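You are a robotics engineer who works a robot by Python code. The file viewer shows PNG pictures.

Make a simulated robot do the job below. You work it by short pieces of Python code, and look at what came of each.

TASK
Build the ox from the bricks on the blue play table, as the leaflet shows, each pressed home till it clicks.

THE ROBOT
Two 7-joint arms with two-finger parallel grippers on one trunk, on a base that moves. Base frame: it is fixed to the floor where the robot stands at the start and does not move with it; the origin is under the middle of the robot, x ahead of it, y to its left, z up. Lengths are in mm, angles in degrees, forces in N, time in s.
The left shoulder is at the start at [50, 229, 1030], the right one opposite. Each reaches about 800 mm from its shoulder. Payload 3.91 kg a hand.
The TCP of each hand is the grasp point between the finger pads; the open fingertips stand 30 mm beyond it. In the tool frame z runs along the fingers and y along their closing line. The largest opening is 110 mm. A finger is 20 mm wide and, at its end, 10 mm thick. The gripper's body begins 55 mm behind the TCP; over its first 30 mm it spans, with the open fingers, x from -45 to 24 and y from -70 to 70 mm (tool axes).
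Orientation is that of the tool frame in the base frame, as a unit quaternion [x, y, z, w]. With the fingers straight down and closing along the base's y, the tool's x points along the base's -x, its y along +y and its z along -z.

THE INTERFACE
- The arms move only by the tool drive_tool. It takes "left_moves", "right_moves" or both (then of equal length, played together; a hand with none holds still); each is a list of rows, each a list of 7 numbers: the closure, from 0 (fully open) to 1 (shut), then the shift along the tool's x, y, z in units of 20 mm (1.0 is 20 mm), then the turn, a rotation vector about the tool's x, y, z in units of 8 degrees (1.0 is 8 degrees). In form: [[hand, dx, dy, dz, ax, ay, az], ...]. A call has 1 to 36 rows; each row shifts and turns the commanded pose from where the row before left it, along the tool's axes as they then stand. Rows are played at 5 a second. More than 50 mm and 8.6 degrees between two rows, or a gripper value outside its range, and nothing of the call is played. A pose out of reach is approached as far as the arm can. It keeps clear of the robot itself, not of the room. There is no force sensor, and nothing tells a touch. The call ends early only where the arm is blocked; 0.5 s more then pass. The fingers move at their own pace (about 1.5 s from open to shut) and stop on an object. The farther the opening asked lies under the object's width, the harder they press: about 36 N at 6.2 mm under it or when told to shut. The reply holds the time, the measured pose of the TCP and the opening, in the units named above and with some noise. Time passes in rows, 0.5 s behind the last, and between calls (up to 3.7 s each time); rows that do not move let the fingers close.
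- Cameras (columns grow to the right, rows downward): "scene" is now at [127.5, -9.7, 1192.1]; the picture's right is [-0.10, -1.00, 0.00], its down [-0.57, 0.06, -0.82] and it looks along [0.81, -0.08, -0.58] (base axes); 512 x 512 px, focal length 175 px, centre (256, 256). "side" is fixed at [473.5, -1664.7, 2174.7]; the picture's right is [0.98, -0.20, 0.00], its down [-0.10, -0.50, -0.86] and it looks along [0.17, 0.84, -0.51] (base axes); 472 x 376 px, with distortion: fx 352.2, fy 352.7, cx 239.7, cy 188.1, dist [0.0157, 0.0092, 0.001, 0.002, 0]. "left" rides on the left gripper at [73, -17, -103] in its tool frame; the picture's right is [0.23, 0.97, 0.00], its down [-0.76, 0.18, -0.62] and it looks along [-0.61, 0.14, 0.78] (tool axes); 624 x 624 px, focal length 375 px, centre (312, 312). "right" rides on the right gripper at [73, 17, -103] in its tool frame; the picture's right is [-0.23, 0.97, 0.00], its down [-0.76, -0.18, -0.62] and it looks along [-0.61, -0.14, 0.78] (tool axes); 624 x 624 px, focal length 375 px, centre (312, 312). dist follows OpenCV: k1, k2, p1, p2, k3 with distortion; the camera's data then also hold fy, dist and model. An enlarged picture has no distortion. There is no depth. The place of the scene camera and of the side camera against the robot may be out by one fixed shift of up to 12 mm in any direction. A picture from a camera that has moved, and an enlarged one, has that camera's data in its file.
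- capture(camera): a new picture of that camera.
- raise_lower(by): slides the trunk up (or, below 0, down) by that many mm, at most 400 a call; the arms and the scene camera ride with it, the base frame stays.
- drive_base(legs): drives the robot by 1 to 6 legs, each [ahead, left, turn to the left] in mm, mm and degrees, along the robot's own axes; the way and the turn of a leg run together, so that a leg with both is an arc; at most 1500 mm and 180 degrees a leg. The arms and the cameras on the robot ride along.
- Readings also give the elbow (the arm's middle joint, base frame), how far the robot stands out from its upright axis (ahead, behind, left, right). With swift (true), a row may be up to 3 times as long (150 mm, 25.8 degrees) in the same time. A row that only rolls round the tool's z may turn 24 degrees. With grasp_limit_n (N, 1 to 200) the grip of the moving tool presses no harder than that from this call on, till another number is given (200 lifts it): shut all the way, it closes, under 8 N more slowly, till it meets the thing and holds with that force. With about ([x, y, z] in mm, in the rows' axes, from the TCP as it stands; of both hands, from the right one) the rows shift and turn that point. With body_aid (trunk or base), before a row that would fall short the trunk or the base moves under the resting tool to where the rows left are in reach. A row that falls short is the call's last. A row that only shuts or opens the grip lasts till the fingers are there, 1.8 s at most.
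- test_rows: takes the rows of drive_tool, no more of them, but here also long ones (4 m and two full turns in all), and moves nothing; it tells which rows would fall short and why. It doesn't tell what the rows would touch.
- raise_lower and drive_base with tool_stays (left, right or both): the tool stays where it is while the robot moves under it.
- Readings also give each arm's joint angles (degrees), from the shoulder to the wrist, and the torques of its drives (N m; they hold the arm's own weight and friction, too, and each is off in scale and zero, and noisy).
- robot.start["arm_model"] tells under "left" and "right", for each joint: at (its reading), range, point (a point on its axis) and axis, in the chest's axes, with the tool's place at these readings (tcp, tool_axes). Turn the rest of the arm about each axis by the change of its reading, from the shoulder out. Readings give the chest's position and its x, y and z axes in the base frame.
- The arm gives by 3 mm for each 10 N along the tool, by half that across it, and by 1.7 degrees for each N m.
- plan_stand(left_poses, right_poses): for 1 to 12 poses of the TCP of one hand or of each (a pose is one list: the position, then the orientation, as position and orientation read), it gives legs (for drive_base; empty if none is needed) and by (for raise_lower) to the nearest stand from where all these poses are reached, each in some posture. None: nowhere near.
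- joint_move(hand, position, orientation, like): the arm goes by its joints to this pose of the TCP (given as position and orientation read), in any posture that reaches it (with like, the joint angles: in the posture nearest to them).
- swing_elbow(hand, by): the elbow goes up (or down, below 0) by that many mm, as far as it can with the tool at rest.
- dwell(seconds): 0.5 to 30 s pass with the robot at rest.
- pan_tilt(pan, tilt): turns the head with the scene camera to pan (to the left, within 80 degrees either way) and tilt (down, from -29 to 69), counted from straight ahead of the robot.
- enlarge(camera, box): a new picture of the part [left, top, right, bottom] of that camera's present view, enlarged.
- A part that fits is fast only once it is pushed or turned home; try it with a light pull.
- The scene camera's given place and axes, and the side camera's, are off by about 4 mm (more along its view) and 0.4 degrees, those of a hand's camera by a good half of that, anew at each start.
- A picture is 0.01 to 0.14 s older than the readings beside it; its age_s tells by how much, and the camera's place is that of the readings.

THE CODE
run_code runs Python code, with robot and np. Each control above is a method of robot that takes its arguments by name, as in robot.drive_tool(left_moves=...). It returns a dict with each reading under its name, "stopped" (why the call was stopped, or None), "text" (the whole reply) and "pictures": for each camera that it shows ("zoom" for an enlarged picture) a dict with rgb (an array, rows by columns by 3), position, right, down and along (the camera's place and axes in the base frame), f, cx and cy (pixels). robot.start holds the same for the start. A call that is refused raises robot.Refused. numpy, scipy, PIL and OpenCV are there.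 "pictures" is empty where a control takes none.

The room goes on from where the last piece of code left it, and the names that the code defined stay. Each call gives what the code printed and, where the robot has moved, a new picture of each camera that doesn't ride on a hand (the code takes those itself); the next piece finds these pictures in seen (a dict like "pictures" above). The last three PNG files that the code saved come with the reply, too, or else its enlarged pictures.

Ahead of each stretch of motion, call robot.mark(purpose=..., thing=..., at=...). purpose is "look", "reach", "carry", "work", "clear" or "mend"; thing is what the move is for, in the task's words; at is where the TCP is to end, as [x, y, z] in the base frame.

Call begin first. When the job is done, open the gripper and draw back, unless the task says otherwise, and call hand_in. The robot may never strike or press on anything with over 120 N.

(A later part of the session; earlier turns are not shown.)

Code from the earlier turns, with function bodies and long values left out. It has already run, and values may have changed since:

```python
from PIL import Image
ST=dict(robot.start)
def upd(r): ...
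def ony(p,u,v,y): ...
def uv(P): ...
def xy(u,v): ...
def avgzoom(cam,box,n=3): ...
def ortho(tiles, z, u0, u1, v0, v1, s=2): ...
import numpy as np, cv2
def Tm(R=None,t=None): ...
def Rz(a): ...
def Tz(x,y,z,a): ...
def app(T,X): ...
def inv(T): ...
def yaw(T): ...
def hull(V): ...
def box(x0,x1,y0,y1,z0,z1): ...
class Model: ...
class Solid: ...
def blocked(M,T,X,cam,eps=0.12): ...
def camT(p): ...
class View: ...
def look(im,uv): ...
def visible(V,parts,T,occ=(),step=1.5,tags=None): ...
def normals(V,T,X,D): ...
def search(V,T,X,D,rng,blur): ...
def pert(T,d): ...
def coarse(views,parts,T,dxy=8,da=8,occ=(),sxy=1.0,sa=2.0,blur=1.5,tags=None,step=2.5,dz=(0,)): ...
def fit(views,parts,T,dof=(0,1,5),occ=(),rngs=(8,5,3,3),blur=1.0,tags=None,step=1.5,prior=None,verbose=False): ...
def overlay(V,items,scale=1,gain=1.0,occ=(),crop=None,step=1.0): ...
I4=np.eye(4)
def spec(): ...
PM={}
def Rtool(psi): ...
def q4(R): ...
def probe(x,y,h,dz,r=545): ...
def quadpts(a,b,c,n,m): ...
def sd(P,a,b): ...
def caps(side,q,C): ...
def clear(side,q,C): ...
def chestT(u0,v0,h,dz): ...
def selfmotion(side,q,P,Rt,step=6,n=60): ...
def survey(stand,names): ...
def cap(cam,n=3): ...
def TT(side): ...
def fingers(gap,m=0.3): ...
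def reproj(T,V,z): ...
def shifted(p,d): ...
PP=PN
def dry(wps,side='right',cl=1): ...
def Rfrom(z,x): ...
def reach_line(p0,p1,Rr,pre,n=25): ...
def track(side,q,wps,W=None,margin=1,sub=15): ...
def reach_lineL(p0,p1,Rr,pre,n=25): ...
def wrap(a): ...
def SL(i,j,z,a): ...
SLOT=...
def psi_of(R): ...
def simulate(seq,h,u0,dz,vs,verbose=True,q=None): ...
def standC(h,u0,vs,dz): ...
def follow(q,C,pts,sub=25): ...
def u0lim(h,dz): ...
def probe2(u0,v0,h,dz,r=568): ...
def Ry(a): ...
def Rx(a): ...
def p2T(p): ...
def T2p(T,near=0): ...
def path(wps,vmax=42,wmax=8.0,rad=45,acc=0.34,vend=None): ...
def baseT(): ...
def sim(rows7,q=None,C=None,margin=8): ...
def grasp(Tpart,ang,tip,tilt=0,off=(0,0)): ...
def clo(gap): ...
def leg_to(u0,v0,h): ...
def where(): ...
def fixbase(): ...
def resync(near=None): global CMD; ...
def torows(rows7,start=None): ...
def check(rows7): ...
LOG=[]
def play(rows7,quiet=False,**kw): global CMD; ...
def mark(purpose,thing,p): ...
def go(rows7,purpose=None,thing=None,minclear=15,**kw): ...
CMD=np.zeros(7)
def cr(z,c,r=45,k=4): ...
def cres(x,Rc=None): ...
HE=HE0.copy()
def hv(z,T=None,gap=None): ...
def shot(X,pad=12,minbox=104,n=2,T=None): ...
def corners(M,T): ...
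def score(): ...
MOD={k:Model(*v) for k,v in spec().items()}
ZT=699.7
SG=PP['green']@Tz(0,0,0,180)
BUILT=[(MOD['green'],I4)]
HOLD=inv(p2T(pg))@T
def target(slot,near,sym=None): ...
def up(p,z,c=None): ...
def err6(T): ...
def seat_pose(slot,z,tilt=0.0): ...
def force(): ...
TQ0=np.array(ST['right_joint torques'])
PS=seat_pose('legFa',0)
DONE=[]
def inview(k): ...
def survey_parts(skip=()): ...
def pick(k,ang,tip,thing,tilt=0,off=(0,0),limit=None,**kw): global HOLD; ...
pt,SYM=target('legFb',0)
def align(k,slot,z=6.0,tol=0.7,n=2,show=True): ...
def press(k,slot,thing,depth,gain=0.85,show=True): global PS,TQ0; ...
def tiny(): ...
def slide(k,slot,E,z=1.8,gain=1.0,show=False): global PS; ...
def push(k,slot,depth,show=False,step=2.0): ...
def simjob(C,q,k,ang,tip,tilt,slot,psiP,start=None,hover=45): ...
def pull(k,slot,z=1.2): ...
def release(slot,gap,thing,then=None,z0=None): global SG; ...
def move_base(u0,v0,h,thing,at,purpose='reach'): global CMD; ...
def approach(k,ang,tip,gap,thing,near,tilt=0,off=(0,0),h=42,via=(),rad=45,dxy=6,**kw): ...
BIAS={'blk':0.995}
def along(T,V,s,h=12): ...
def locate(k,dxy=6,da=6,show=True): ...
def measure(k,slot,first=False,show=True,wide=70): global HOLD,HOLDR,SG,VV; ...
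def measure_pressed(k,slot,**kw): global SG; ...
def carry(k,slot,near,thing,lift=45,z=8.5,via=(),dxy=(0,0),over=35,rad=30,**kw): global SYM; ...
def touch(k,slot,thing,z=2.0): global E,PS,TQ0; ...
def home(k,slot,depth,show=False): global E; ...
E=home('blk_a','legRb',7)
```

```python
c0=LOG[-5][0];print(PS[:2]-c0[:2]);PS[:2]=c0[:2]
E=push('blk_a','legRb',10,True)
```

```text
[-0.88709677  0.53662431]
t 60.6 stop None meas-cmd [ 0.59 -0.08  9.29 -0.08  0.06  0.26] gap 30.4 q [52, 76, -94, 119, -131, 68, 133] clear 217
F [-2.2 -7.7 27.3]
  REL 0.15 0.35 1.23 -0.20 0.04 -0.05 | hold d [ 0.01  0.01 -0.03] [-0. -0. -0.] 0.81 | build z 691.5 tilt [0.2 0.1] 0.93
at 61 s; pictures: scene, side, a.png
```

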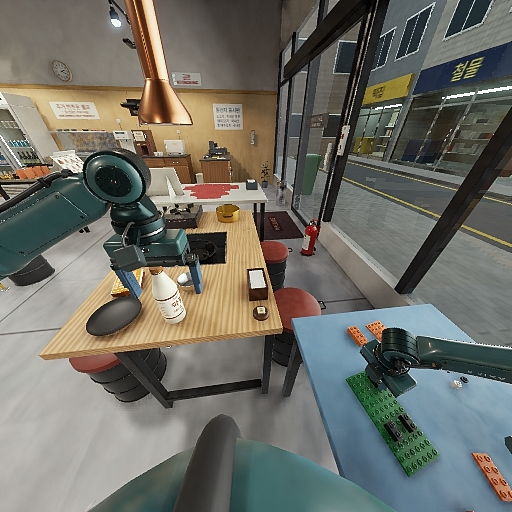

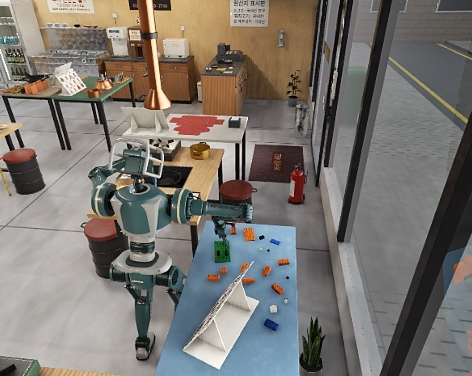

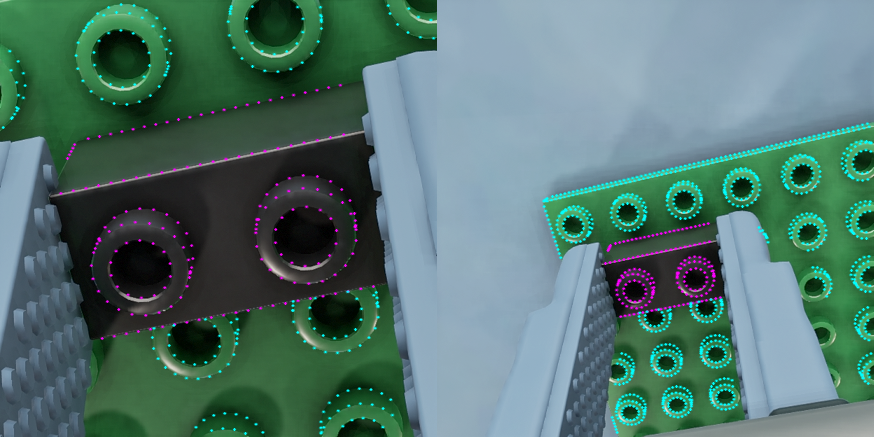

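```python
def zeff(slot,E):
    Ts=SG@SLOT[slot][1]@Tz(0,0,0,SYM);d=app(inv(Ts),(p2T(CMD)@HE)[:3,3])-[0,0,12];d/=d[2];return round(float(E[2]-(E[:2]@d[:2])/(d[:2]@d[:2])),2)
def tipz(slot): 
    T=inv(SG@SLOT[slot][1])@p2T(CMD);return app(T,[[-10,0,30],[10,0,30]])[:,2].round(2)
print('zeff',zeff('legRb',E),'tips over the seat',tipz('legRb'))
print([(s['time'],round(c[2],1),round(m[2],1)) for c,m,s in LOG if 42<=s['time']<=44])
E[2]=0.6;E2=pull('blk_a','legRb',1.5);print([(s['time'],round(c[2],1),round(m[2],1)) for c,m,s in LOG[-3:]]);tiny()
```

```text
zeff 0.12 tips over the seat [ 7.26 11.47]
[(42.1, np.float64(740.1), np.float64(745.0)), (43.0, np.float64(747.9), np.float64(745.9))]
  REL 0.15 0.35 1.22 -0.32 0.01 -0.01 | hold d [-0.01 -0.01  0.02] [-0. -0.  0.] 0.8 | build z 703.5 tilt [0.1 0.1] 0.93
after pull, change [ 0.   -0.    0.62] F [ 0.2  0.8 -3.7]
[(60.1, np.float64(739.4), np.float64(745.8)), (60.6, np.float64(736.4), np.float64(745.7)), (61.8, np.float64(748.5), np.float64(748.0))]
at 62 s; pictures: scene, side, a.png
```

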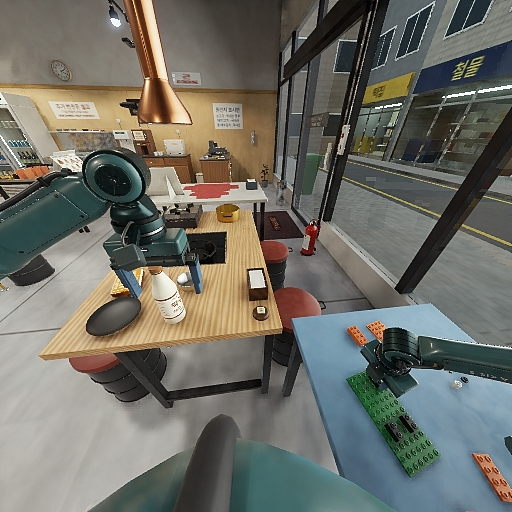

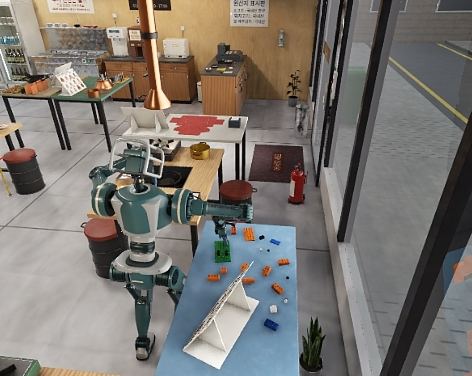

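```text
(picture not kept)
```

```python
def letgo(slot,gap,thing,z0=None):
    global SG
    z0=min(max(E[2],-.8),1) if z0 is None else z0;mark('clear',thing,up(PS,z0))
    play(np.array([up(PS,z0,1),up(PS,z0,clo(gap))]),quiet=True)
    m,Ts=SLOT[slot];BUILT.append((MOD[m],Ts));DONE.append(slot);SG[2,3]=ZT+1.5;SG=Tz(*SG[:3,3],yaw(SG))
def approach(k,ang,tip,gap,thing,near,tilt=0,off=(0,0),h=42,via=(),rad=35,dxy=6,rise=0,**kw):
    pg=T2p(grasp(PP[k],ang,tip,tilt,off),near);hov=up(pg,h,clo(gap));w=[CMD]+([up(CMD,rise)] if rise else [])
    w+=[np.r_[v[:3],(v[3:6] if len(v)>3 else (CMD[3:6]+hov[3:6])/2),hov[6]] for v in via]
    w+=[up(hov,max(22,.5*(w[-1][2]-hov[2])) if not via else 22),hov]
    go(path(w,rad=rad,vend=.22),'reach',thing,**kw);return locate(k,dxy,5)
letgo('legRb',44,'black brick (leg)')
T=approach('blk_b',0,9,38,'black brick (leg)',19,rise=55)
```

```text
t 64.9 stop None meas-cmd [ 0.48 -1.   -1.5  -0.26 -0.06  0.36] gap 38.4 q [58, 75, -82, 63, -86, 66, 39] clear 230
blk_b shift [-1.3 -1.5] -0.5 z 701.32 inl 0.81
at 65 s; pictures: scene, side, a.png
```

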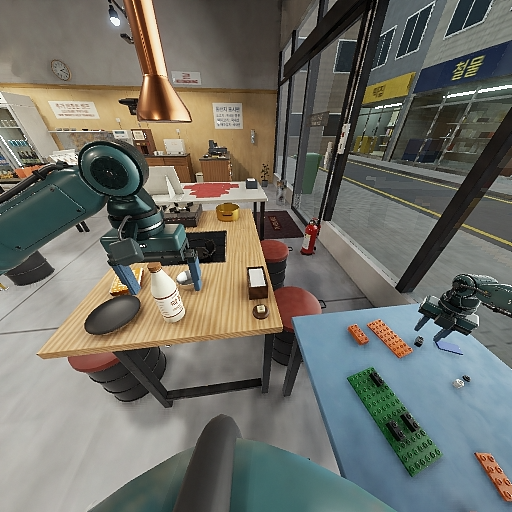

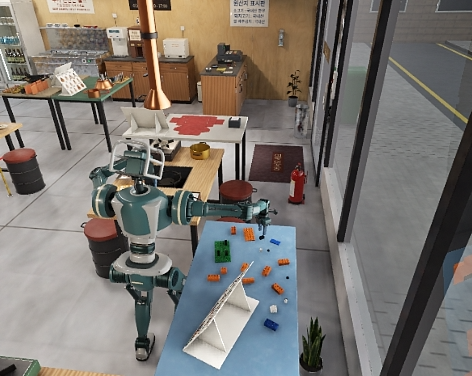

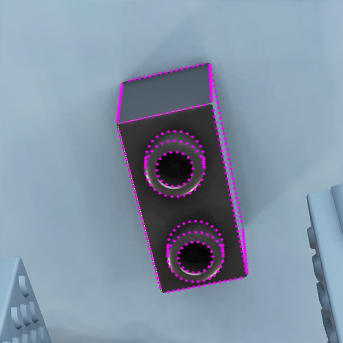

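```python
def verify(slots=None,held=None):
    """height of each placed part over its seat, from the present hand view"""
    out={}
    for i,s in enumerate(DONE):
        if slots and s not in slots: continue
        M,Tp=BUILT[i+1];oc=[(Mm,SG@Tq) for j,(Mm,Tq) in enumerate(BUILT) if j!=i+1]
        if held: Mh=MOD[PM[held]];oc.append((Solid([box(-Mh.a-.5,Mh.a+.5,-Mh.b-.5,Mh.b+.5,-.5,Mh.h+4.5)]),p2T(CMD)@HOLD))
        X=corners(M,SG@Tp)
        if len(visible(VV[2],[(M,I4)],SG@Tp,oc,1.5)[0])<40: continue
        V=shot(X,pad=8);T=coarse([V],[(M,I4)],SG@Tp,dxy=0,da=0,dz=np.arange(-1,4.1,.25),occ=oc,step=1)
        T,info=fit([V],[(M,I4)],T,dof=(2,),rngs=(4,3),occ=oc,step=1);out[s]=(round(float((inv(SG@Tp)@T)[2,3]),2),info['inl'],info['n'])
    print('heights',out)
pick('blk_b',0,9,'black brick (leg)')
E=carry('blk_b','legRa',83,'black brick (leg)');verify(held='blk_b')
```

```text
t 66.8 stop None meas-cmd [-0.3  -0.49 -2.92 -0.08  0.04  0.23] gap 14.3 q [54, 71, -83, 58, -85, 61, 37] clear 235
t 69.8 stop None meas-cmd [ 0.41 -0.66 -1.5  -0.01  0.23  0.26] gap 14.3 q [50, 78, -90, 122, -120, 63, 38] clear 211
  REL -0.45 0.89 9.71 -0.14 -0.39 0.08 | hold d [ 1.04  0.32 -2.1 ] [-0.2 -0.1 -0.1] 0.75 | build z 702.4 tilt [-0.   0.3] 0.93
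heights {'legRb': (-0.16, 0.75, 291)}
at 70 s; pictures: scene, side, a.png
```

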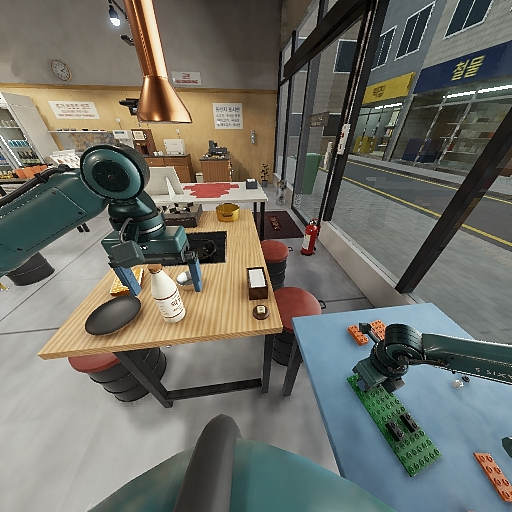

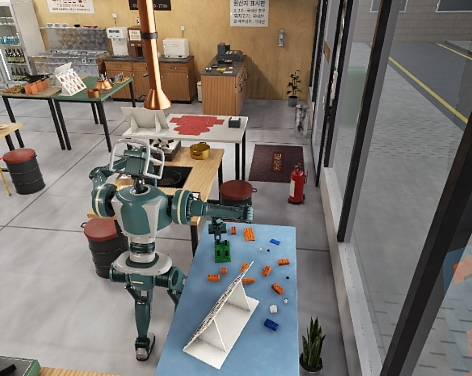

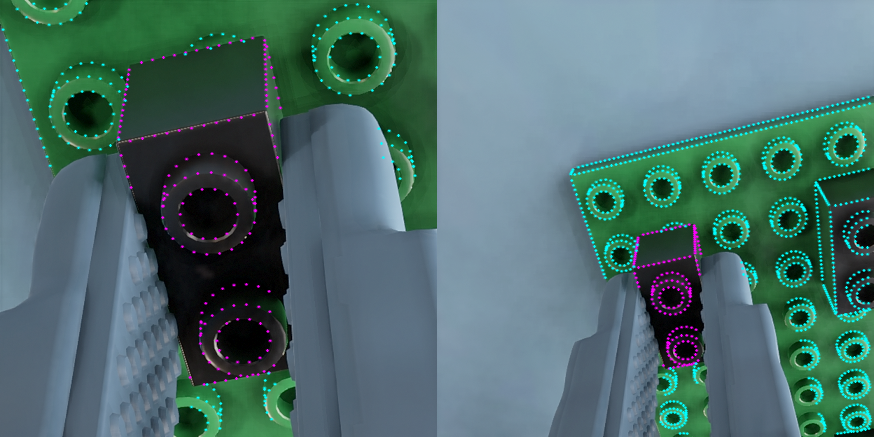

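```python
def touch(k,slot,thing,z=2.0):
    global PS,TQ0,E
    TQ0=np.array(ST['right_joint torques']);PS=seat_pose(slot,0);h=CMD[2]-PS[2]
    a=up(PS,max(h-1.5,5.8));zs=list(np.linspace(a[2]-PS[2],z,max(3,int((a[2]-PS[2]-z)/3)+2))[1:])
    go(np.array([CMD+(a-CMD)*.6,a]+[up(PS,x) for x in zs]),'work',thing,quiet=True);E=measure_pressed(k,slot,show=False)
    M=MOD[PM[k]];rr=0 if PM[k] in('cyl','eye') else np.hypot(M.a-8,M.b-8)
    for i in range(3):
        if np.hypot(*E[:2])<.55 and abs(np.radians(E[5]))*rr<.4: break
        E=slide(k,slot,E,z=min(z,CMD[2]-PS[2]-.2))
    return E
def home(k,slot,depth,show=False):
    global E
    assert E[2]<4.8 and np.hypot(*E[:2])<.7,'not on the studs'
    E=push(k,slot,depth,show);print('zeff',zeff(slot,E),'tips',tipz(slot));return E
E=touch('blk_b','legRa','black brick (leg)');E=home('blk_b','legRa',7);tiny()
```

```text
REL -0.06 -1.17 4.46 -0.31 -0.39 0.08 | hold d [ 0.11  0.05 -0.23] [-0.1 -0.   0. ] 0.74 | build z 700.1 tilt [0.1 0.3] 0.93
t 71.9 stop None meas-cmd [ 1.23 -1.46  0.71  0.3   0.17 -0.15] gap 14.3 q [50, 77, -90, 121, -121, 62, 38] clear 211
  REL -0.00 -1.23 4.68 -0.55 -0.36 0.06 | hold d [ 0.09  0.06 -0.23] [-0.1  0.   0.1] 0.72 | build z 699.9 tilt [0.3 0.2] 0.93
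t 72.6 stop None meas-cmd [ 1.45 -0.71  1.51  0.35 -0.   -0.  ] gap 14.3 q [50, 77, -90, 121, -120, 62, 38] clear 212
  REL -0.07 -1.22 4.47 -0.57 -0.42 -0.10 | hold d [-0.07 -0.02  0.21] [-0.  -0.1 -0. ] 0.73 | build z 699.7 tilt [0.3 0.2] 0.94
t 73.4 stop None meas-cmd [2.36 0.68 1.61 0.43 0.16 0.01] gap 14.3 q [50, 77, -90, 122, -121, 62, 39] clear 212
  REL -0.02 -1.23 4.65 -0.56 -0.36 -0.20 | hold d [ 0.07  0.02 -0.17] [-0.  0.  0.] 0.74 | build z 699.5 tilt [0.2 0.2] 0.94
Traceback (most recent call last):
  File "code77", line 16, in <module>
    E=touch('blk_b','legRa','black brick (leg)');E=home('blk_b','legRa',7);tiny()
                                                   ~~~~^^^^^^^^^^^^^^^^^^^
  File "code77", line 14, in home
    assert E[2]<4.8 and np.hypot(*E[:2])<.7,'not on the studs'
           ^^^^^^^^^^^^^^^^^^^^^^^^^^^^^^^^
AssertionError: not on the studs
at 73 s; pictures: scene, side, 1171_zoom.png, 1172_zoom.png, 1173_zoom.png
```

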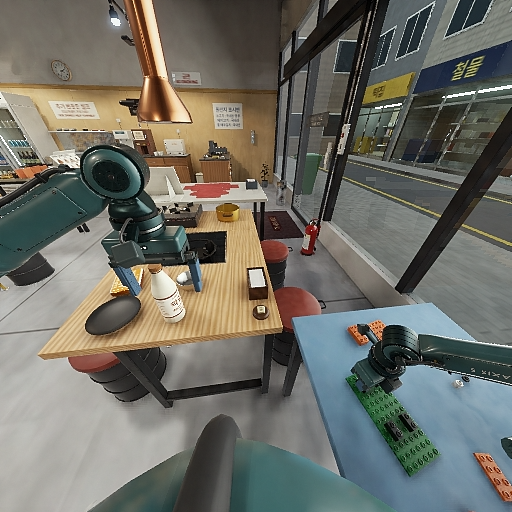

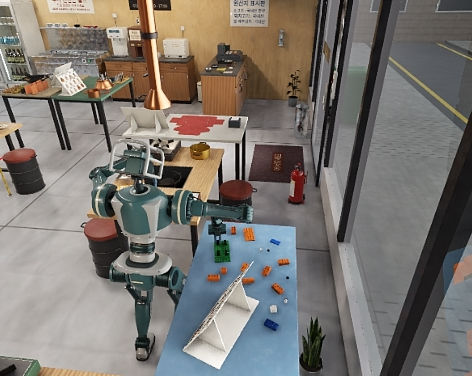

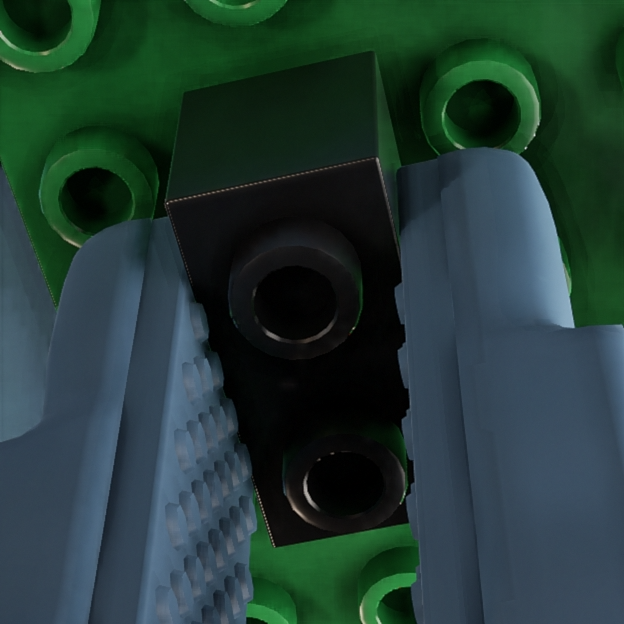

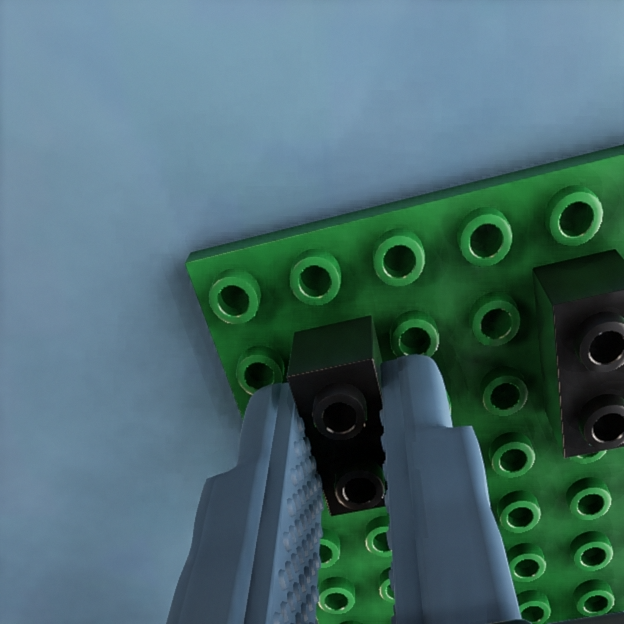

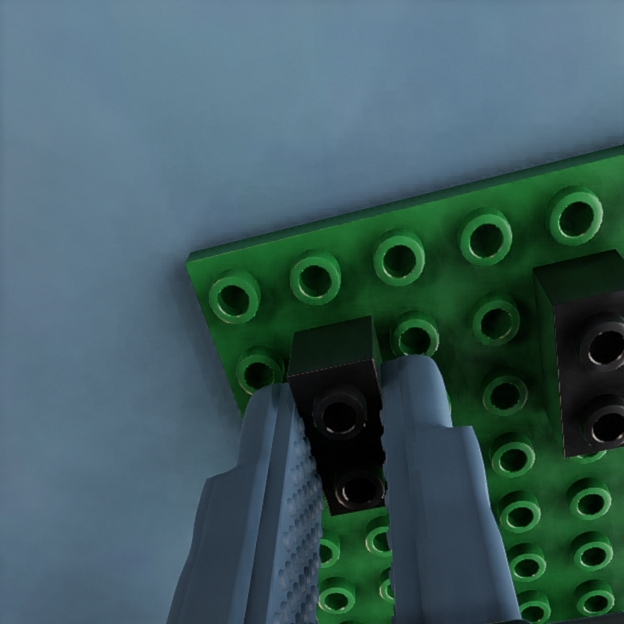

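```python
ERR=[]
def step(k,slot,z,n=2,show=False,corr=True,pressed=False):
    """one small move to z over the seat (by the last fit), with the sideways error taken out"""
    global E,PS
    S0=SG.copy();P=seat_pose(slot,z);
    if not corr: P[[0,1,3]]=CMD[[0,1,3]]
    d=P-CMD
    if d[2]>0.5: rows=[up(CMD,d[2]),P]
    else: rows=[CMD+d*t for t in np.linspace(0,1,n+1)[1:]]
    go(np.array(rows),quiet=True);PS=up(P,-z);E=(measure_pressed if pressed else measure)(k,slot,show=show)
    c=SLOT[slot][1][:3,3];e=app(S0,c)-app(SG,c);ERR.append((d[:4],e));print('  cmd',d[:4].round(2),'arm error',e.round(2),round(yaw(S0)-yaw(SG),2));return E
# the arm is giving about 2.5 mm: refer the fit to the free height
SG[2,3]=702.4;p=seat_pose('legRa',5.7);print(p-CMD)
go(np.array([up(CMD,p[2]-CMD[2]),p]),quiet=True);E=measure_pressed('blk_b','legRa',show=False);tiny()
```

```text
[-1.21200901  0.16173693  3.97954996  0.19761263 -0.         -0.
  0.        ]
  REL -1.06 0.71 6.83 -0.30 -0.41 -0.33 | hold d [-0.1  -0.04  0.22] [ 0.1 -0.  -0. ] 0.79 | build z 701.2 tilt [0.1 0.3] 0.94
at 74 s; pictures: scene, side, a.png
```

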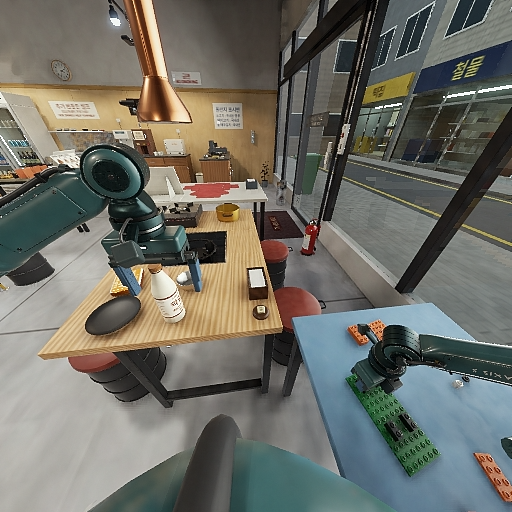

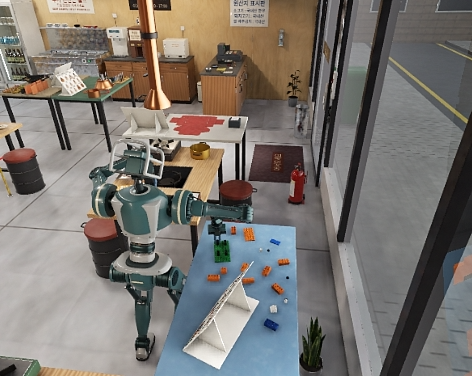

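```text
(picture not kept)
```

```python
E=step('blk_b','legRa',5.4);tiny()
```

```text
REL -0.03 0.88 5.05 -0.22 -0.42 0.04 | hold d [ 0.05  0.01 -0.1 ] [0. 0. 0.] 0.78 | build z 701.7 tilt [0.  0.3] 0.94
  cmd [ 0.82  0.97 -1.43  0.33] arm error [-0.9   0.02 -0.46] 0.03
at 75 s; pictures: scene, side, a.png
```

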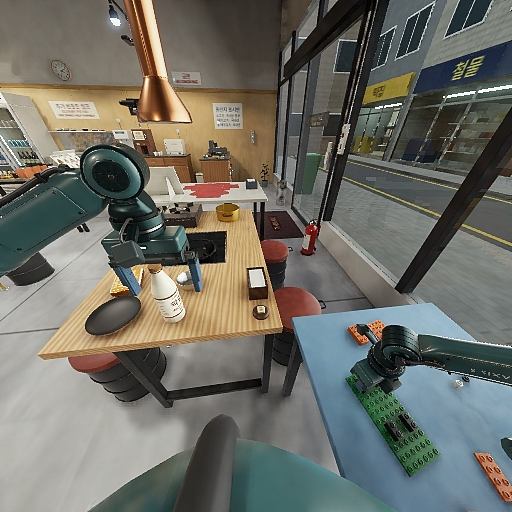

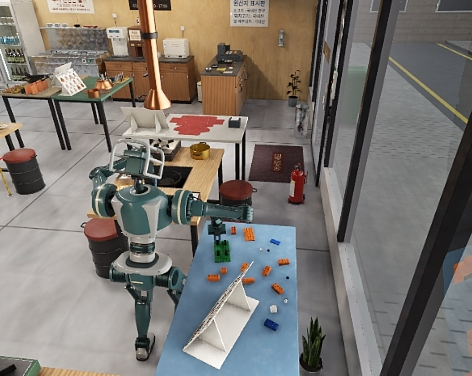

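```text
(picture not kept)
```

```python
def rest(k,slot,t=1.0):
    global E
    S0=SG.copy();upd(robot.dwell(seconds=t));fixbase();E=measure(k,slot,show=False);c=SLOT[slot][1][:3,3];print('  creep',(app(S0,c)-app(SG,c)).round(2));return E
rest('blk_b','legRa',1.0)
for c,m,s in LOG[-7:]: print(s['time'],c[:4].round(1),(m-c[:6]).round(1),s['right_joint angles'],s['right_joint torques'])
tiny()
```

```text
REL 0.63 0.42 4.34 -0.31 -0.45 0.19 | hold d [ 0.04  0.01 -0.1 ] [0. 0. 0.] 0.75 | build z 702.5 tilt [0.1 0.3] 0.93
  creep [ 0.52  0.56 -0.81]
69.8 [687.3  66.8 755.1  83.4] [ 0.4 -0.7 -1.5 -0.   0.2  0.3] [50.3, 78.0, -89.8, 122.2, -119.9, 62.6, 38.2] [4.34, 5.67, 4.06, 2.88, -0.14, 0.07, 0.02]
71.0 [688.2  67.1 747.4  83.3] [ 0.4 -1.7  1.2  0.1  0.2  0.2] [49.8, 77.5, -90.0, 121.1, -120.2, 61.9, 38.0] [2.89, 5.24, 3.48, 1.81, -0.2, -0.18, 0.05]
71.9 [687.1  67.3 747.2  83.2] [ 1.2 -1.5  0.7  0.3  0.2 -0.2] [49.7, 77.4, -90.0, 121.4, -120.6, 62.2, 38.4] [3.21, 4.32, 3.52, 3.24, 0.17, -0.19, 0.02]
72.6 [685.8  67.4 747.   83.2] [ 1.5 -0.7  1.5  0.3 -0.  -0. ] [49.8, 77.2, -89.9, 121.3, -120.5, 62.4, 38.5] [3.85, 4.31, 3.81, 2.36, 0.17, -0.37, 0.08]
73.4 [684.6  67.6 746.8  83.2] [2.4 0.7 1.6 0.4 0.2 0. ] [49.7, 77.1, -89.9, 121.5, -120.8, 62.4, 38.7] [2.98, 5.14, 3.27, 3.07, 0.21, -0.34, 0.08]
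74.0 [683.4  67.8 750.8  83.4] [-0.4 -1.2  0.5 -0.1  0.2  0. ] [49.8, 77.3, -89.7, 122.1, -120.6, 62.7, 39.0] [4.92, 5.6, 4.43, 3.04, -0.19, 0.22, 0.01]
74.6 [684.3  68.7 749.3  83.8] [-0.3 -1.3 -0.6  0.1  0.2  0.3] [49.7, 76.9, -89.8, 121.6, -120.7, 62.5, 38.5] [4.89, 5.34, 4.61, 2.36, 0.01, 0.09, -0.08]
at 76 s; pictures: scene, side, a.png
```

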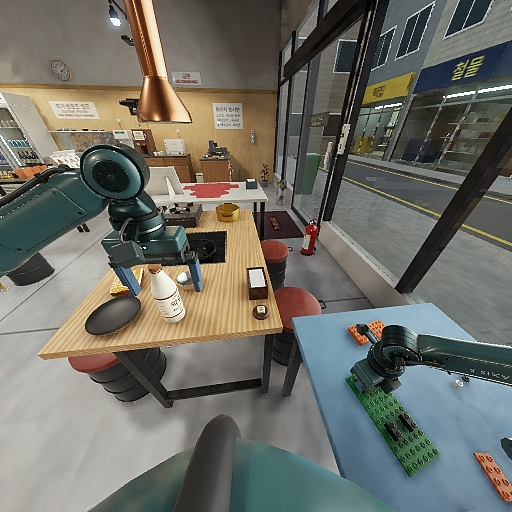

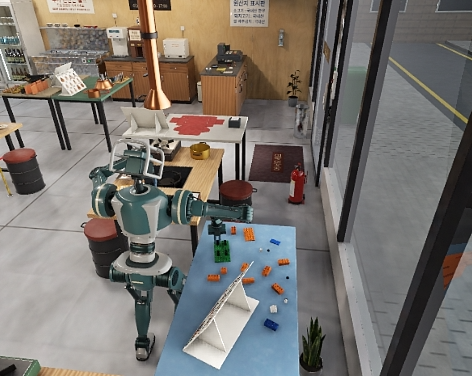

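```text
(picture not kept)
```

```python
rest('blk_b','legRa',0.5)
def hold(rows,n=5): return np.vstack([rows]+[rows[-1]]*n)
def step(k,slot,z,n=2,show=False,corr=True,pressed=False,wait=5):
    global E,PS
    S0=SG.copy();P=seat_pose(slot,z)
    if not corr: P[[0,1,3]]=CMD[[0,1,3]]
    d=P-CMD
    rows=[up(CMD,d[2]),P] if d[2]>0.8 else [CMD+d*t for t in np.linspace(0,1,n+1)[1:]]
    go(hold(np.array(rows),wait),quiet=True);PS=up(P,-z);E=(measure_pressed if pressed else measure)(k,slot,show=show)
    c=SLOT[slot][1][:3,3];e=app(S0,c)-app(SG,c);ERR.append((d[:4],e));print('  cmd',d[:4].round(2),'arm error',e.round(2),round(yaw(S0)-yaw(SG),2));return E
E=step('blk_b','legRa',4.7);tiny()
```

```text
REL 0.57 0.44 4.16 -0.30 -0.49 0.09 | hold d [-0.08 -0.03  0.2 ] [-0.  -0.  -0.1] 0.76 | build z 702.4 tilt [0.1 0.3] 0.94
  creep [0.01 0.02 0.03]
  REL -0.83 -0.42 5.31 -0.32 -0.47 0.11 | hold d [ 0.07  0.02 -0.15] [-0.1  0.   0. ] 0.72 | build z 702.0 tilt [0.1 0.3] 0.93
  cmd [ 0.38 -0.61  0.54 -0.09] arm error [ 0.29 -0.93  0.46] 0.06
at 78 s; pictures: scene, side, a.png
```

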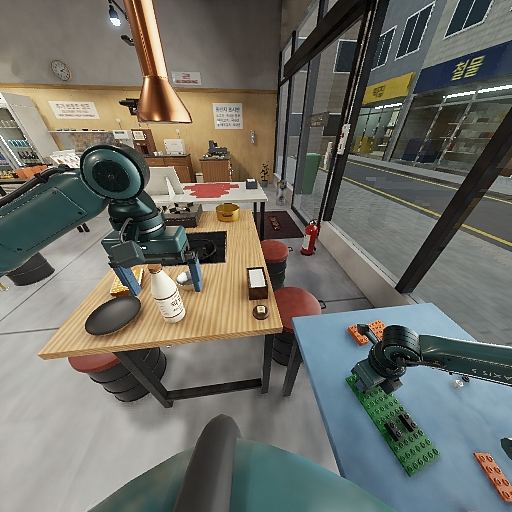

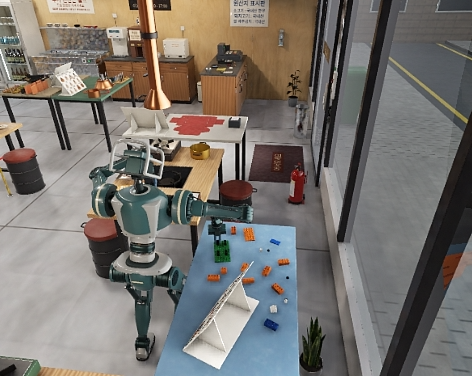

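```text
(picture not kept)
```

```python
for i in range(4):
    rest('blk_b','legRa',0.5);print('   ',ST['time'],ST['right_position'],ST['right_joint angles'],ST['right_joint torques'])
tiny()
```

```text
REL -0.69 -0.38 5.56 -0.29 -0.41 0.16 | hold d [ 0.09  0.02 -0.25] [0.  0.1 0. ] 0.74 | build z 702.0 tilt [0.1 0.3] 0.94
  creep [-0.06  0.05 -0.  ]
    78.1 [685.5, 67.0, 748.6] [49.6, 77.2, -89.7, 121.8, -120.7, 62.4, 38.3] [4.57, 5.66, 4.39, 2.74, -0.07, 0.09, 0.0]
  REL -0.92 -0.35 5.04 -0.56 -0.49 0.20 | hold d [-0.23 -0.03  0.53] [-0.3 -0.1  0. ] 0.74 | build z 702.0 tilt [0.1 0.4] 0.94
  creep [-0.    0.    0.01]
    78.6 [685.5, 67.0, 748.6] [49.6, 77.2, -89.7, 121.8, -120.7, 62.4, 38.3] [4.5, 6.03, 4.68, 3.14, -0.08, 0.13, -0.03]
  REL -0.89 -0.41 5.11 -0.58 -0.50 0.25 | hold d [ 0.04  0.03 -0.07] [-0. -0.  0.] 0.76 | build z 702.0 tilt [0.1 0.3] 0.94
  creep [ 0.03 -0.01  0.  ]
    79.1 [685.6, 66.9, 748.6] [49.6, 77.2, -89.8, 121.8, -120.7, 62.4, 38.3] [4.67, 5.95, 4.22, 2.82, -0.06, 0.06, -0.03]
  REL -0.89 -0.44 5.11 -0.63 -0.51 0.28 | hold d [ 0.    0.01 -0.  ] [-0.1 -0.   0. ] 0.74 | build z 702.0 tilt [0.1 0.4] 0.94
  creep [ 0.02 -0.01  0.  ]
    79.7 [685.6, 66.9, 748.6] [49.6, 77.2, -89.7, 121.8, -120.7, 62.4, 38.3] [4.41, 6.09, 4.02, 3.02, -0.03, 0.11, -0.02]
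at 80 s; pictures: scene, side, a.png
```

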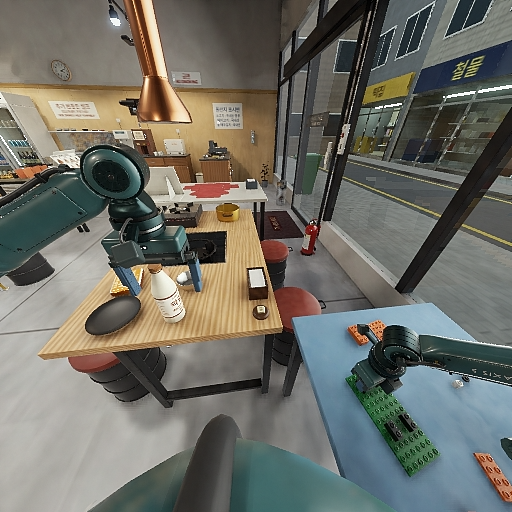

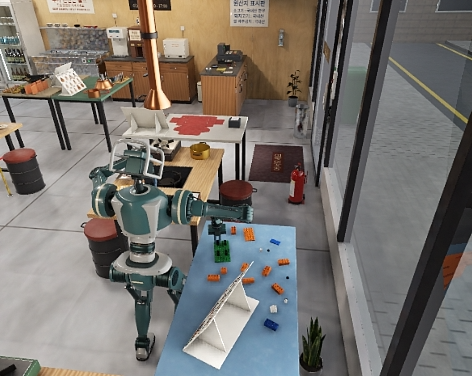

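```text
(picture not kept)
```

```python
def step(k,slot,z,gain=1.0,show=False,pressed=False,wait=4,drop=1.6,thing=None):
    """sideways correction first, then straight down to z over the seat"""
    global E,PS
    S0=SG.copy();P=seat_pose(slot,z);P[[0,1,3]]=CMD[[0,1,3]]+np.array(gain)*(P-CMD)[[0,1,3]];d=P-CMD
    a=up(P,max(drop,-d[2]*.6));rows=([up(CMD,a[2]-CMD[2])] if a[2]-CMD[2]>.8 else [])+[a,(a+P)/2,P]
    go(hold(np.array(rows),wait),'work' if thing else None,thing,quiet=True);PS=up(P,-z);E=(measure_pressed if pressed else measure)(k,slot,show=show)
    c=SLOT[slot][1][:3,3];e=app(S0,c)-app(SG,c);ERR.append((d[:4],e));print('  cmd',d[:4].round(2),'arm error',e.round(2),round(yaw(S0)-yaw(SG),2));return E
E=step('blk_b','legRa',3.3,gain=.25);tiny()
```

```text
REL -0.84 -0.48 4.23 -0.63 -0.55 0.29 | hold d [-0.    0.    0.01] [0. 0. 0.] 0.75 | build z 701.1 tilt [0.1 0.4] 0.93
  cmd [-0.09  0.23 -1.82 -0.07] arm error [ 0.13 -0.19  0.94] 0.07
at 81 s; pictures: scene, side, a.png
```

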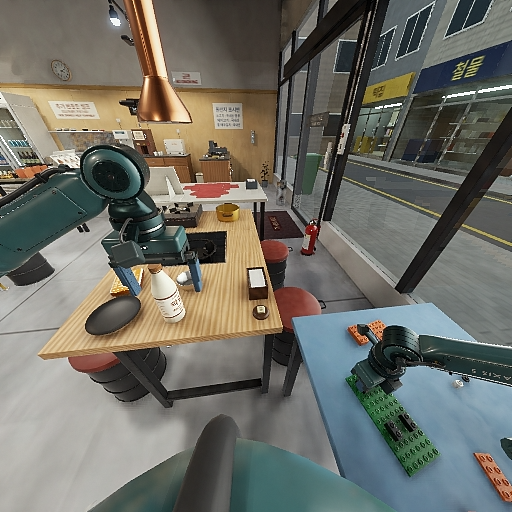

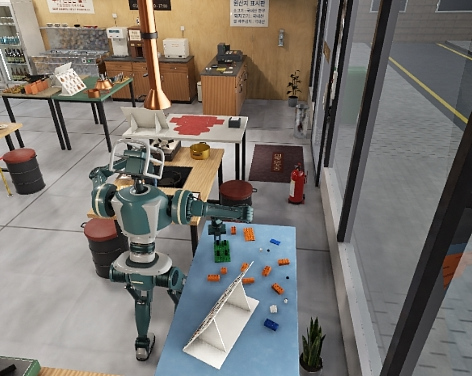

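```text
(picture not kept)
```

```python
def glide(k,slot,dz=0.0,gain=1.0,wait=3):
    global E,PS
    S0=SG.copy();P=seat_pose(slot,E[2]);P[[0,1,3]]=CMD[[0,1,3]]+gain*(P-CMD)[[0,1,3]];P[2]=CMD[2]+dz;d=P-CMD;zz=CMD[2]-PS[2]+dz
    go(hold(np.array([CMD+d*t for t in(.5,1)]),wait),quiet=True);PS=up(P,-zz);E=measure(k,slot,show=False)
    c=SLOT[slot][1][:3,3];print('  cmd',d[:4].round(2),'arm error or plate drag',(app(S0,c)-app(SG,c)).round(2));return E
E=glide('blk_b','legRa',0.2);tiny()
```

```text
REL 0.09 -0.74 4.24 -0.64 -0.54 -0.17 | hold d [ 0.   -0.   -0.01] [ 0.  0. -0.] 0.74 | build z 701.3 tilt [0.1 0.4] 0.93
  cmd [-0.39  0.89  0.2  -0.3 ] arm error or plate drag [ 0.75  0.01 -0.21]
at 82 s; pictures: scene, side, a.png
```

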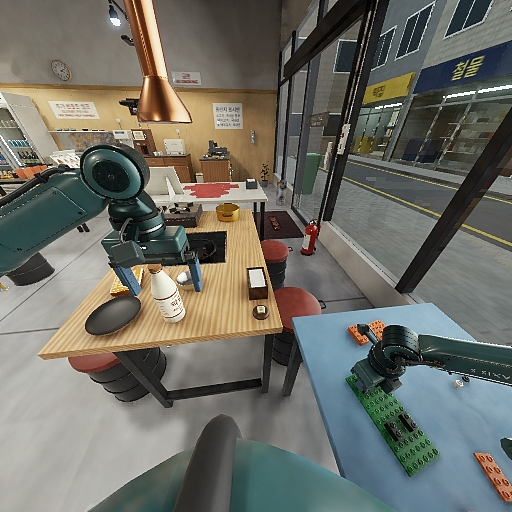

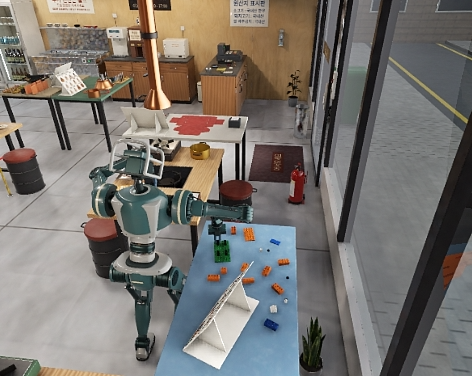

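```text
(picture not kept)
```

```python
E=glide('blk_b','legRa',-0.1);tiny()
```

```text
REL -0.51 0.43 4.23 -0.52 -0.54 -0.28 | hold d [ 0.   -0.01 -0.01] [ 0.1 -0.  -0.1] 0.75 | build z 701.2 tilt [0.1 0.4] 0.93
  cmd [-0.74 -0.01 -0.1   0.17] arm error or plate drag [-0.47 -0.47  0.09]
at 83 s; pictures: scene, side, a.png
```

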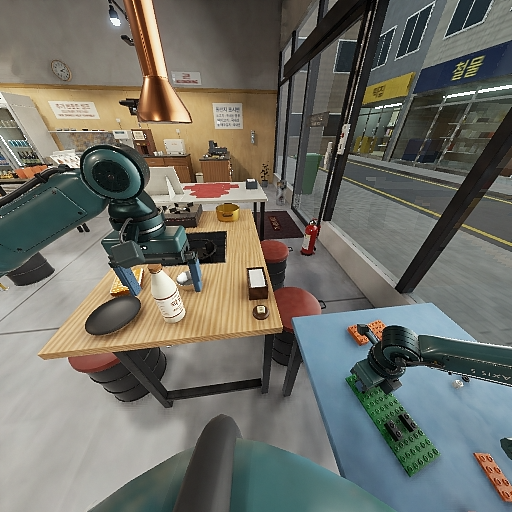

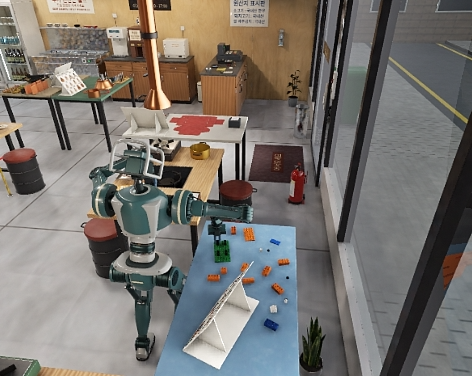

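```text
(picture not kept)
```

```python
def wiggle(k,slot,down=2.0,gain=.6,r=.55,n=12,per=6,thing=None):
    global E,PS
    P=seat_pose(slot,E[2]);P[[0,1,3]]=CMD[[0,1,3]]+gain*(P-CMD)[[0,1,3]];P[2]=CMD[2];zz=CMD[2]-PS[2];rows=[]
    a0=np.arctan2(*(P-CMD)[[1,0]])
    for i in range(n):
        t=(i+1)/n;rr=r*min(1,(n-1-i)/2);a=a0+2*np.pi*i/per;p=up(P,-down*t**1.6);p[:2]+=rr*np.array([np.cos(a),np.sin(a)]);rows.append(p)
    go(hold(np.array(rows),1),'work' if thing else None,thing,quiet=True);PS=up(P,-zz);E=measure_pressed(k,slot,show=False);return E
E=wiggle('blk_b','legRa');tiny()
```

```text
REL 0.11 -0.11 3.13 -0.36 -0.55 0.05 | hold d [-0.01 -0.02  0.  ] [ 0.1  0.  -0.1] 0.74 | build z 700.3 tilt [-0.   0.4] 0.94
at 86 s; pictures: scene, side, a.png
```

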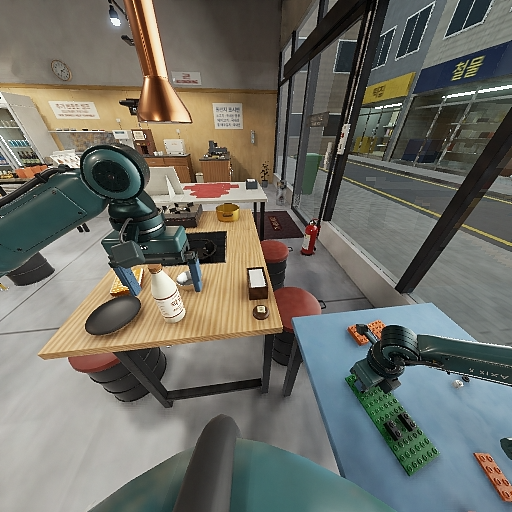

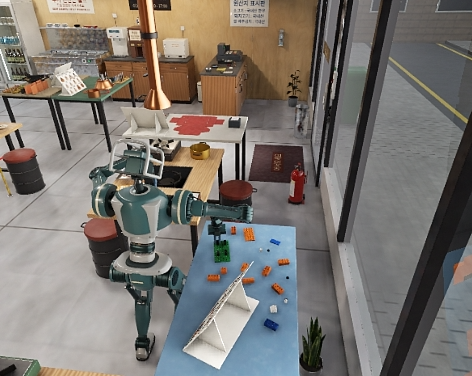

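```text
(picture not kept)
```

```python
def push(k,slot,lag,show=False,step=2.2):
    """press until the command lies 'lag' mm under the seat (3 mm = 10 N)"""
    global PS
    z0=CMD[2]-PS[2];n=max(2,int(np.ceil(abs(z0+lag)/step)))
    go(hold(np.array([up(PS,z) for z in np.linspace(z0,-lag,n+1)[1:]]),1),quiet=True)
    E=measure_pressed(k,slot,show=show);print('  F',force(),'by give',round((ZF-SG[2,3])/.3),'N  zeff',zeff(slot,E),'tips',tipz(slot));return E
def reref(slot):
    """PS: the command that would hold the part on its seat with no load"""
    global PS
    S=SG[2,3];SG[2,3]=ZF;z=seat_pose(slot,0)[2];SG[2,3]=S;PS=np.r_[CMD[:2],z,CMD[3:]]
def pull(k,slot,z=1.5):
    zs=min(max(E[2],-.8),.8);go(np.array([up(PS,zs+t) for t in((CMD[2]-PS[2]-zs)*.5,0,z)]),quiet=True)
    E2=measure_pressed(k,slot,show=False);print('  after pull, change',(E2-E)[:3].round(2));return E2
ZF=702.2;reref('legRa')
E=push('blk_b','legRa',7);pull('blk_b','legRa');tiny()
```

```text
REL 0.13 -0.07 0.20 -0.32 -0.36 0.04 | hold d [-0.01 -0.04  0.02] [ 0.3  0.  -0.1] 0.77 | build z 694.7 tilt [0.2 0.2] 0.94
  F [ 2.1 -1.7 10.8] by give 25 N  zeff -0.06 tips [6.92 7.  ]
  REL 0.16 -0.09 0.35 -0.59 -0.17 -0.00 | hold d [ 0.05 -0.01 -0.12] [ 0.  0. -0.] 0.76 | build z 703.0 tilt [0.5 0. ] 0.94
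  after pull, change [ 0.03 -0.01  0.15]
at 88 s; pictures: scene, side, a.png
```

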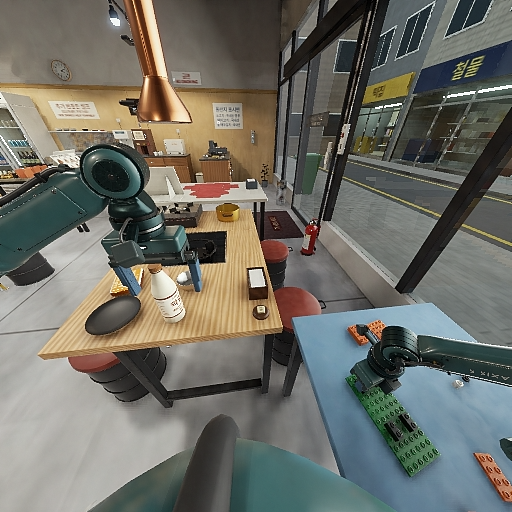

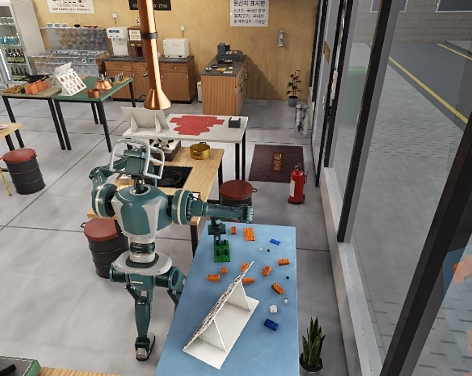

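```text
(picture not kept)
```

```python
def approach(k,ang,tip,gap,thing,near,tilt=0,off=(0,0),h=36,via=(),rad=35,dxy=6,rise=0,**kw):
    pg=T2p(grasp(PP[k],ang,tip,tilt,off),near);hov=up(pg,h,clo(gap));w=[CMD]+([up(CMD,rise)] if rise else [])
    w+=[np.r_[v[:3],(v[3:6] if len(v)>3 else (CMD[3:6]+hov[3:6])/2),hov[6]] for v in via]
    w+=[up(hov,max(22,.5*(w[-1][2]-hov[2])) if not via else 22),hov]
    go(hold(path(w,rad=rad,vend=.25),1),'reach',thing,**kw);return locate(k,dxy,5)
def carry(k,slot,near,thing,lift=45,z=8.5,via=(),dxy=(0,0),over=30,rad=30,**kw):
    global SYM,ZF
    pt,SYM=target(slot,near);pt[:2]+=(SG[:3,:3]@np.r_[dxy,0])[:2];zc=max(CMD[2]+lift,pt[2]+z+over) if not via else CMD[2]+lift
    R7=path([CMD,up(CMD,zc-CMD[2])]+[np.r_[v[:3],(v[3:6] if len(v)>3 else (CMD[3:6]+pt[3:6])/2),1] for v in via]+[up(pt,z+over,1),up(pt,z,1)],rad=rad,vmax=38,vend=.22)
    go(hold(R7,min(3,36-len(R7))),'carry',thing,**kw);E=measure(k,slot,True);ZF=SG[2,3];return E
letgo('legRa',27,'black brick (leg)')
T=approach('o_e',90,9,86,'orange 2x4 brick',171,rise=50)
```

```text
t 92.2 stop None meas-cmd [-0.4  -2.15 -0.6   0.35  0.46  0.03] gap 88.5 q [64, 65, -87, 88, -100, 69, -78] clear 271
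o_e shift [-0.5 -3.3] -0.2 z 701.05 inl 0.93
at 92 s; pictures: scene, side, a.png
```

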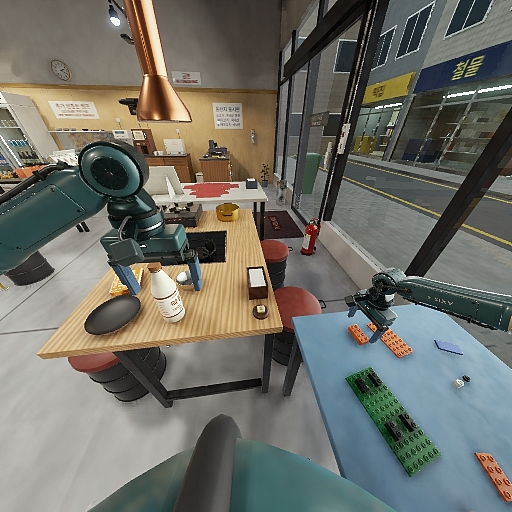

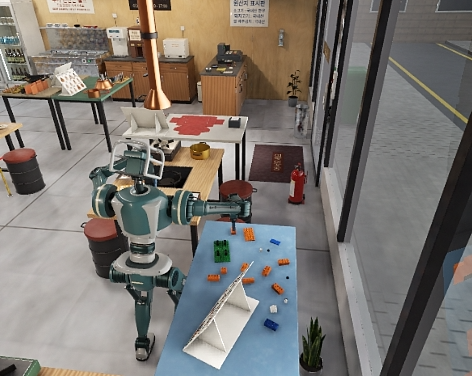

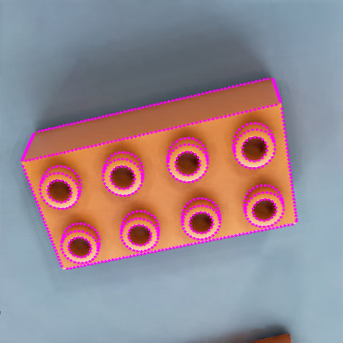

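```python
pick('o_e',90,8,'orange 2x4 brick')
E=carry('o_e','hipR',83,'orange 2x4 brick');verify(held='o_e')
```

```text
t 94.5 stop None meas-cmd [ 0.01 -1.99  0.05  0.    0.47 -0.08] gap 62.2 q [62, 63, -91, 84, -100, 64, -78] clear 275
t 98.4 stop None meas-cmd [ 0.44 -1.03 -2.9   0.27  0.07  0.25] gap 62.2 q [54, 82, -89, 122, -115, 64, 32] clear 205
  REL -0.11 0.60 7.20 -0.31 0.07 0.42 | hold d [ 0.43  0.3  -0.27] [-0.4  0.   0.3] 0.91 | build z 702.9 tilt [-0.1  0.1] 0.95
heights {'legFa': (0.18, 0.88, 72), 'legFb': (0.18, 0.8, 71), 'legRb': (0.16, 0.96, 76), 'legRa': (0.3, 0.95, 79)}
at 98 s; pictures: scene, side, a.png
```

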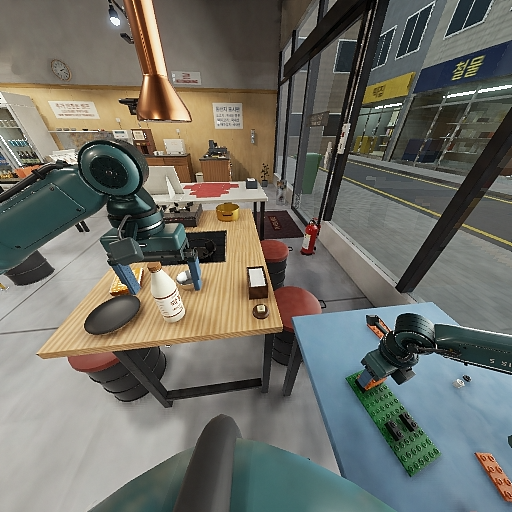

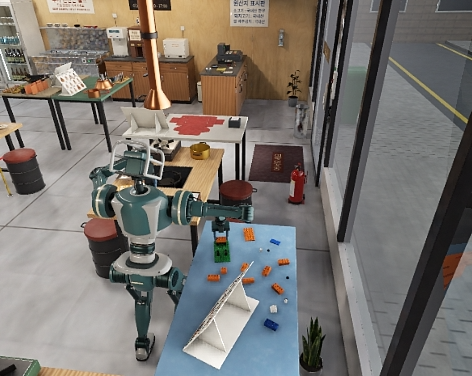

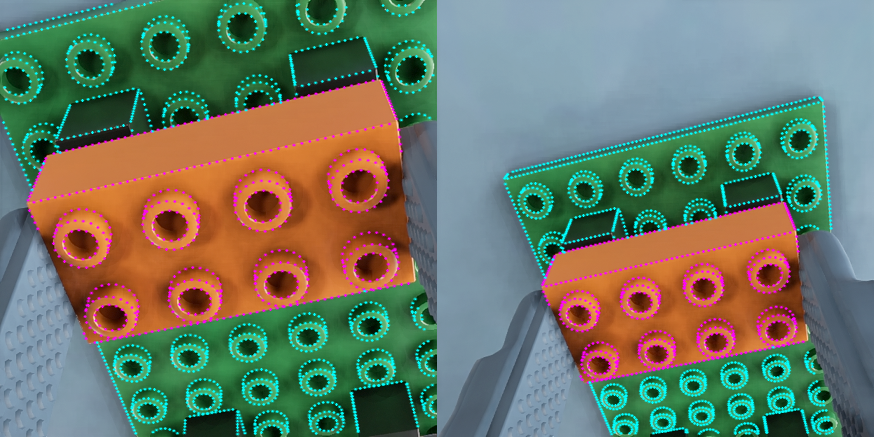

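```python
def seat(k,slot,thing,z1=4.7,z2=1.6,r=.55,n=11,per=5.5,gain=.85,tilt=0):
    """down to the stud tops with the error taken out, then on with a slight wiggle"""
    global E,PS,TQ0
    TQ0=np.array(ST['right_joint torques']);P=seat_pose(slot,0,tilt);P[[0,1,3]]=CMD[[0,1,3]]+gain*(P-CMD)[[0,1,3]];h=CMD[2]-P[2]
    a=up(P,max(h-1.2,z1+.8));rows=[CMD+(a-CMD)*.6,a] if np.hypot(*(a-CMD)[:2])>1.2 else [a]
    m=int((a[2]-P[2]-z1)/3.5)+1;rows+=[up(P,z) for z in np.linspace(a[2]-P[2],z1,m+1)[1:]]
    for i in range(n):
        t=(i+1)/n;rr=r*min(1,(n-1-i)/2);an=2*np.pi*i/per;p=up(P,z1+(z2-z1)*t**1.25);p[:2]+=rr*np.array([np.cos(an),np.sin(an)]);rows.append(p)
    go(hold(np.array(rows),1),'work',thing,quiet=True);PS=P;E=measure_pressed(k,slot,show=False);print('  give',round((ZF-SG[2,3])/.3),'N zeff',zeff(slot,E));return E
E=seat('o_e','hipR','orange 2x4 brick');tiny()
```

```text
REL 1.13 0.50 4.23 -0.24 0.04 -0.06 | hold d [-0.01  0.01 -0.04] [-0.1 -0.1  0. ] 0.93 | build z 700.5 tilt [-0.1  0.3] 0.94
  give 8 N zeff 2.85
at 101 s; pictures: scene, side, a.png
```

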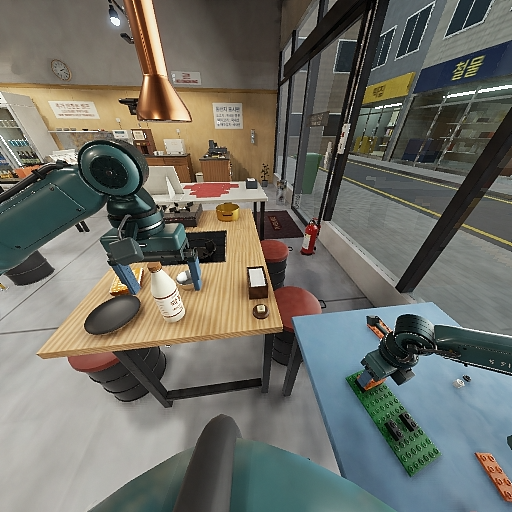

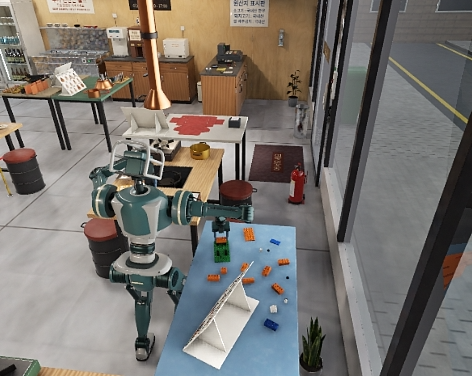

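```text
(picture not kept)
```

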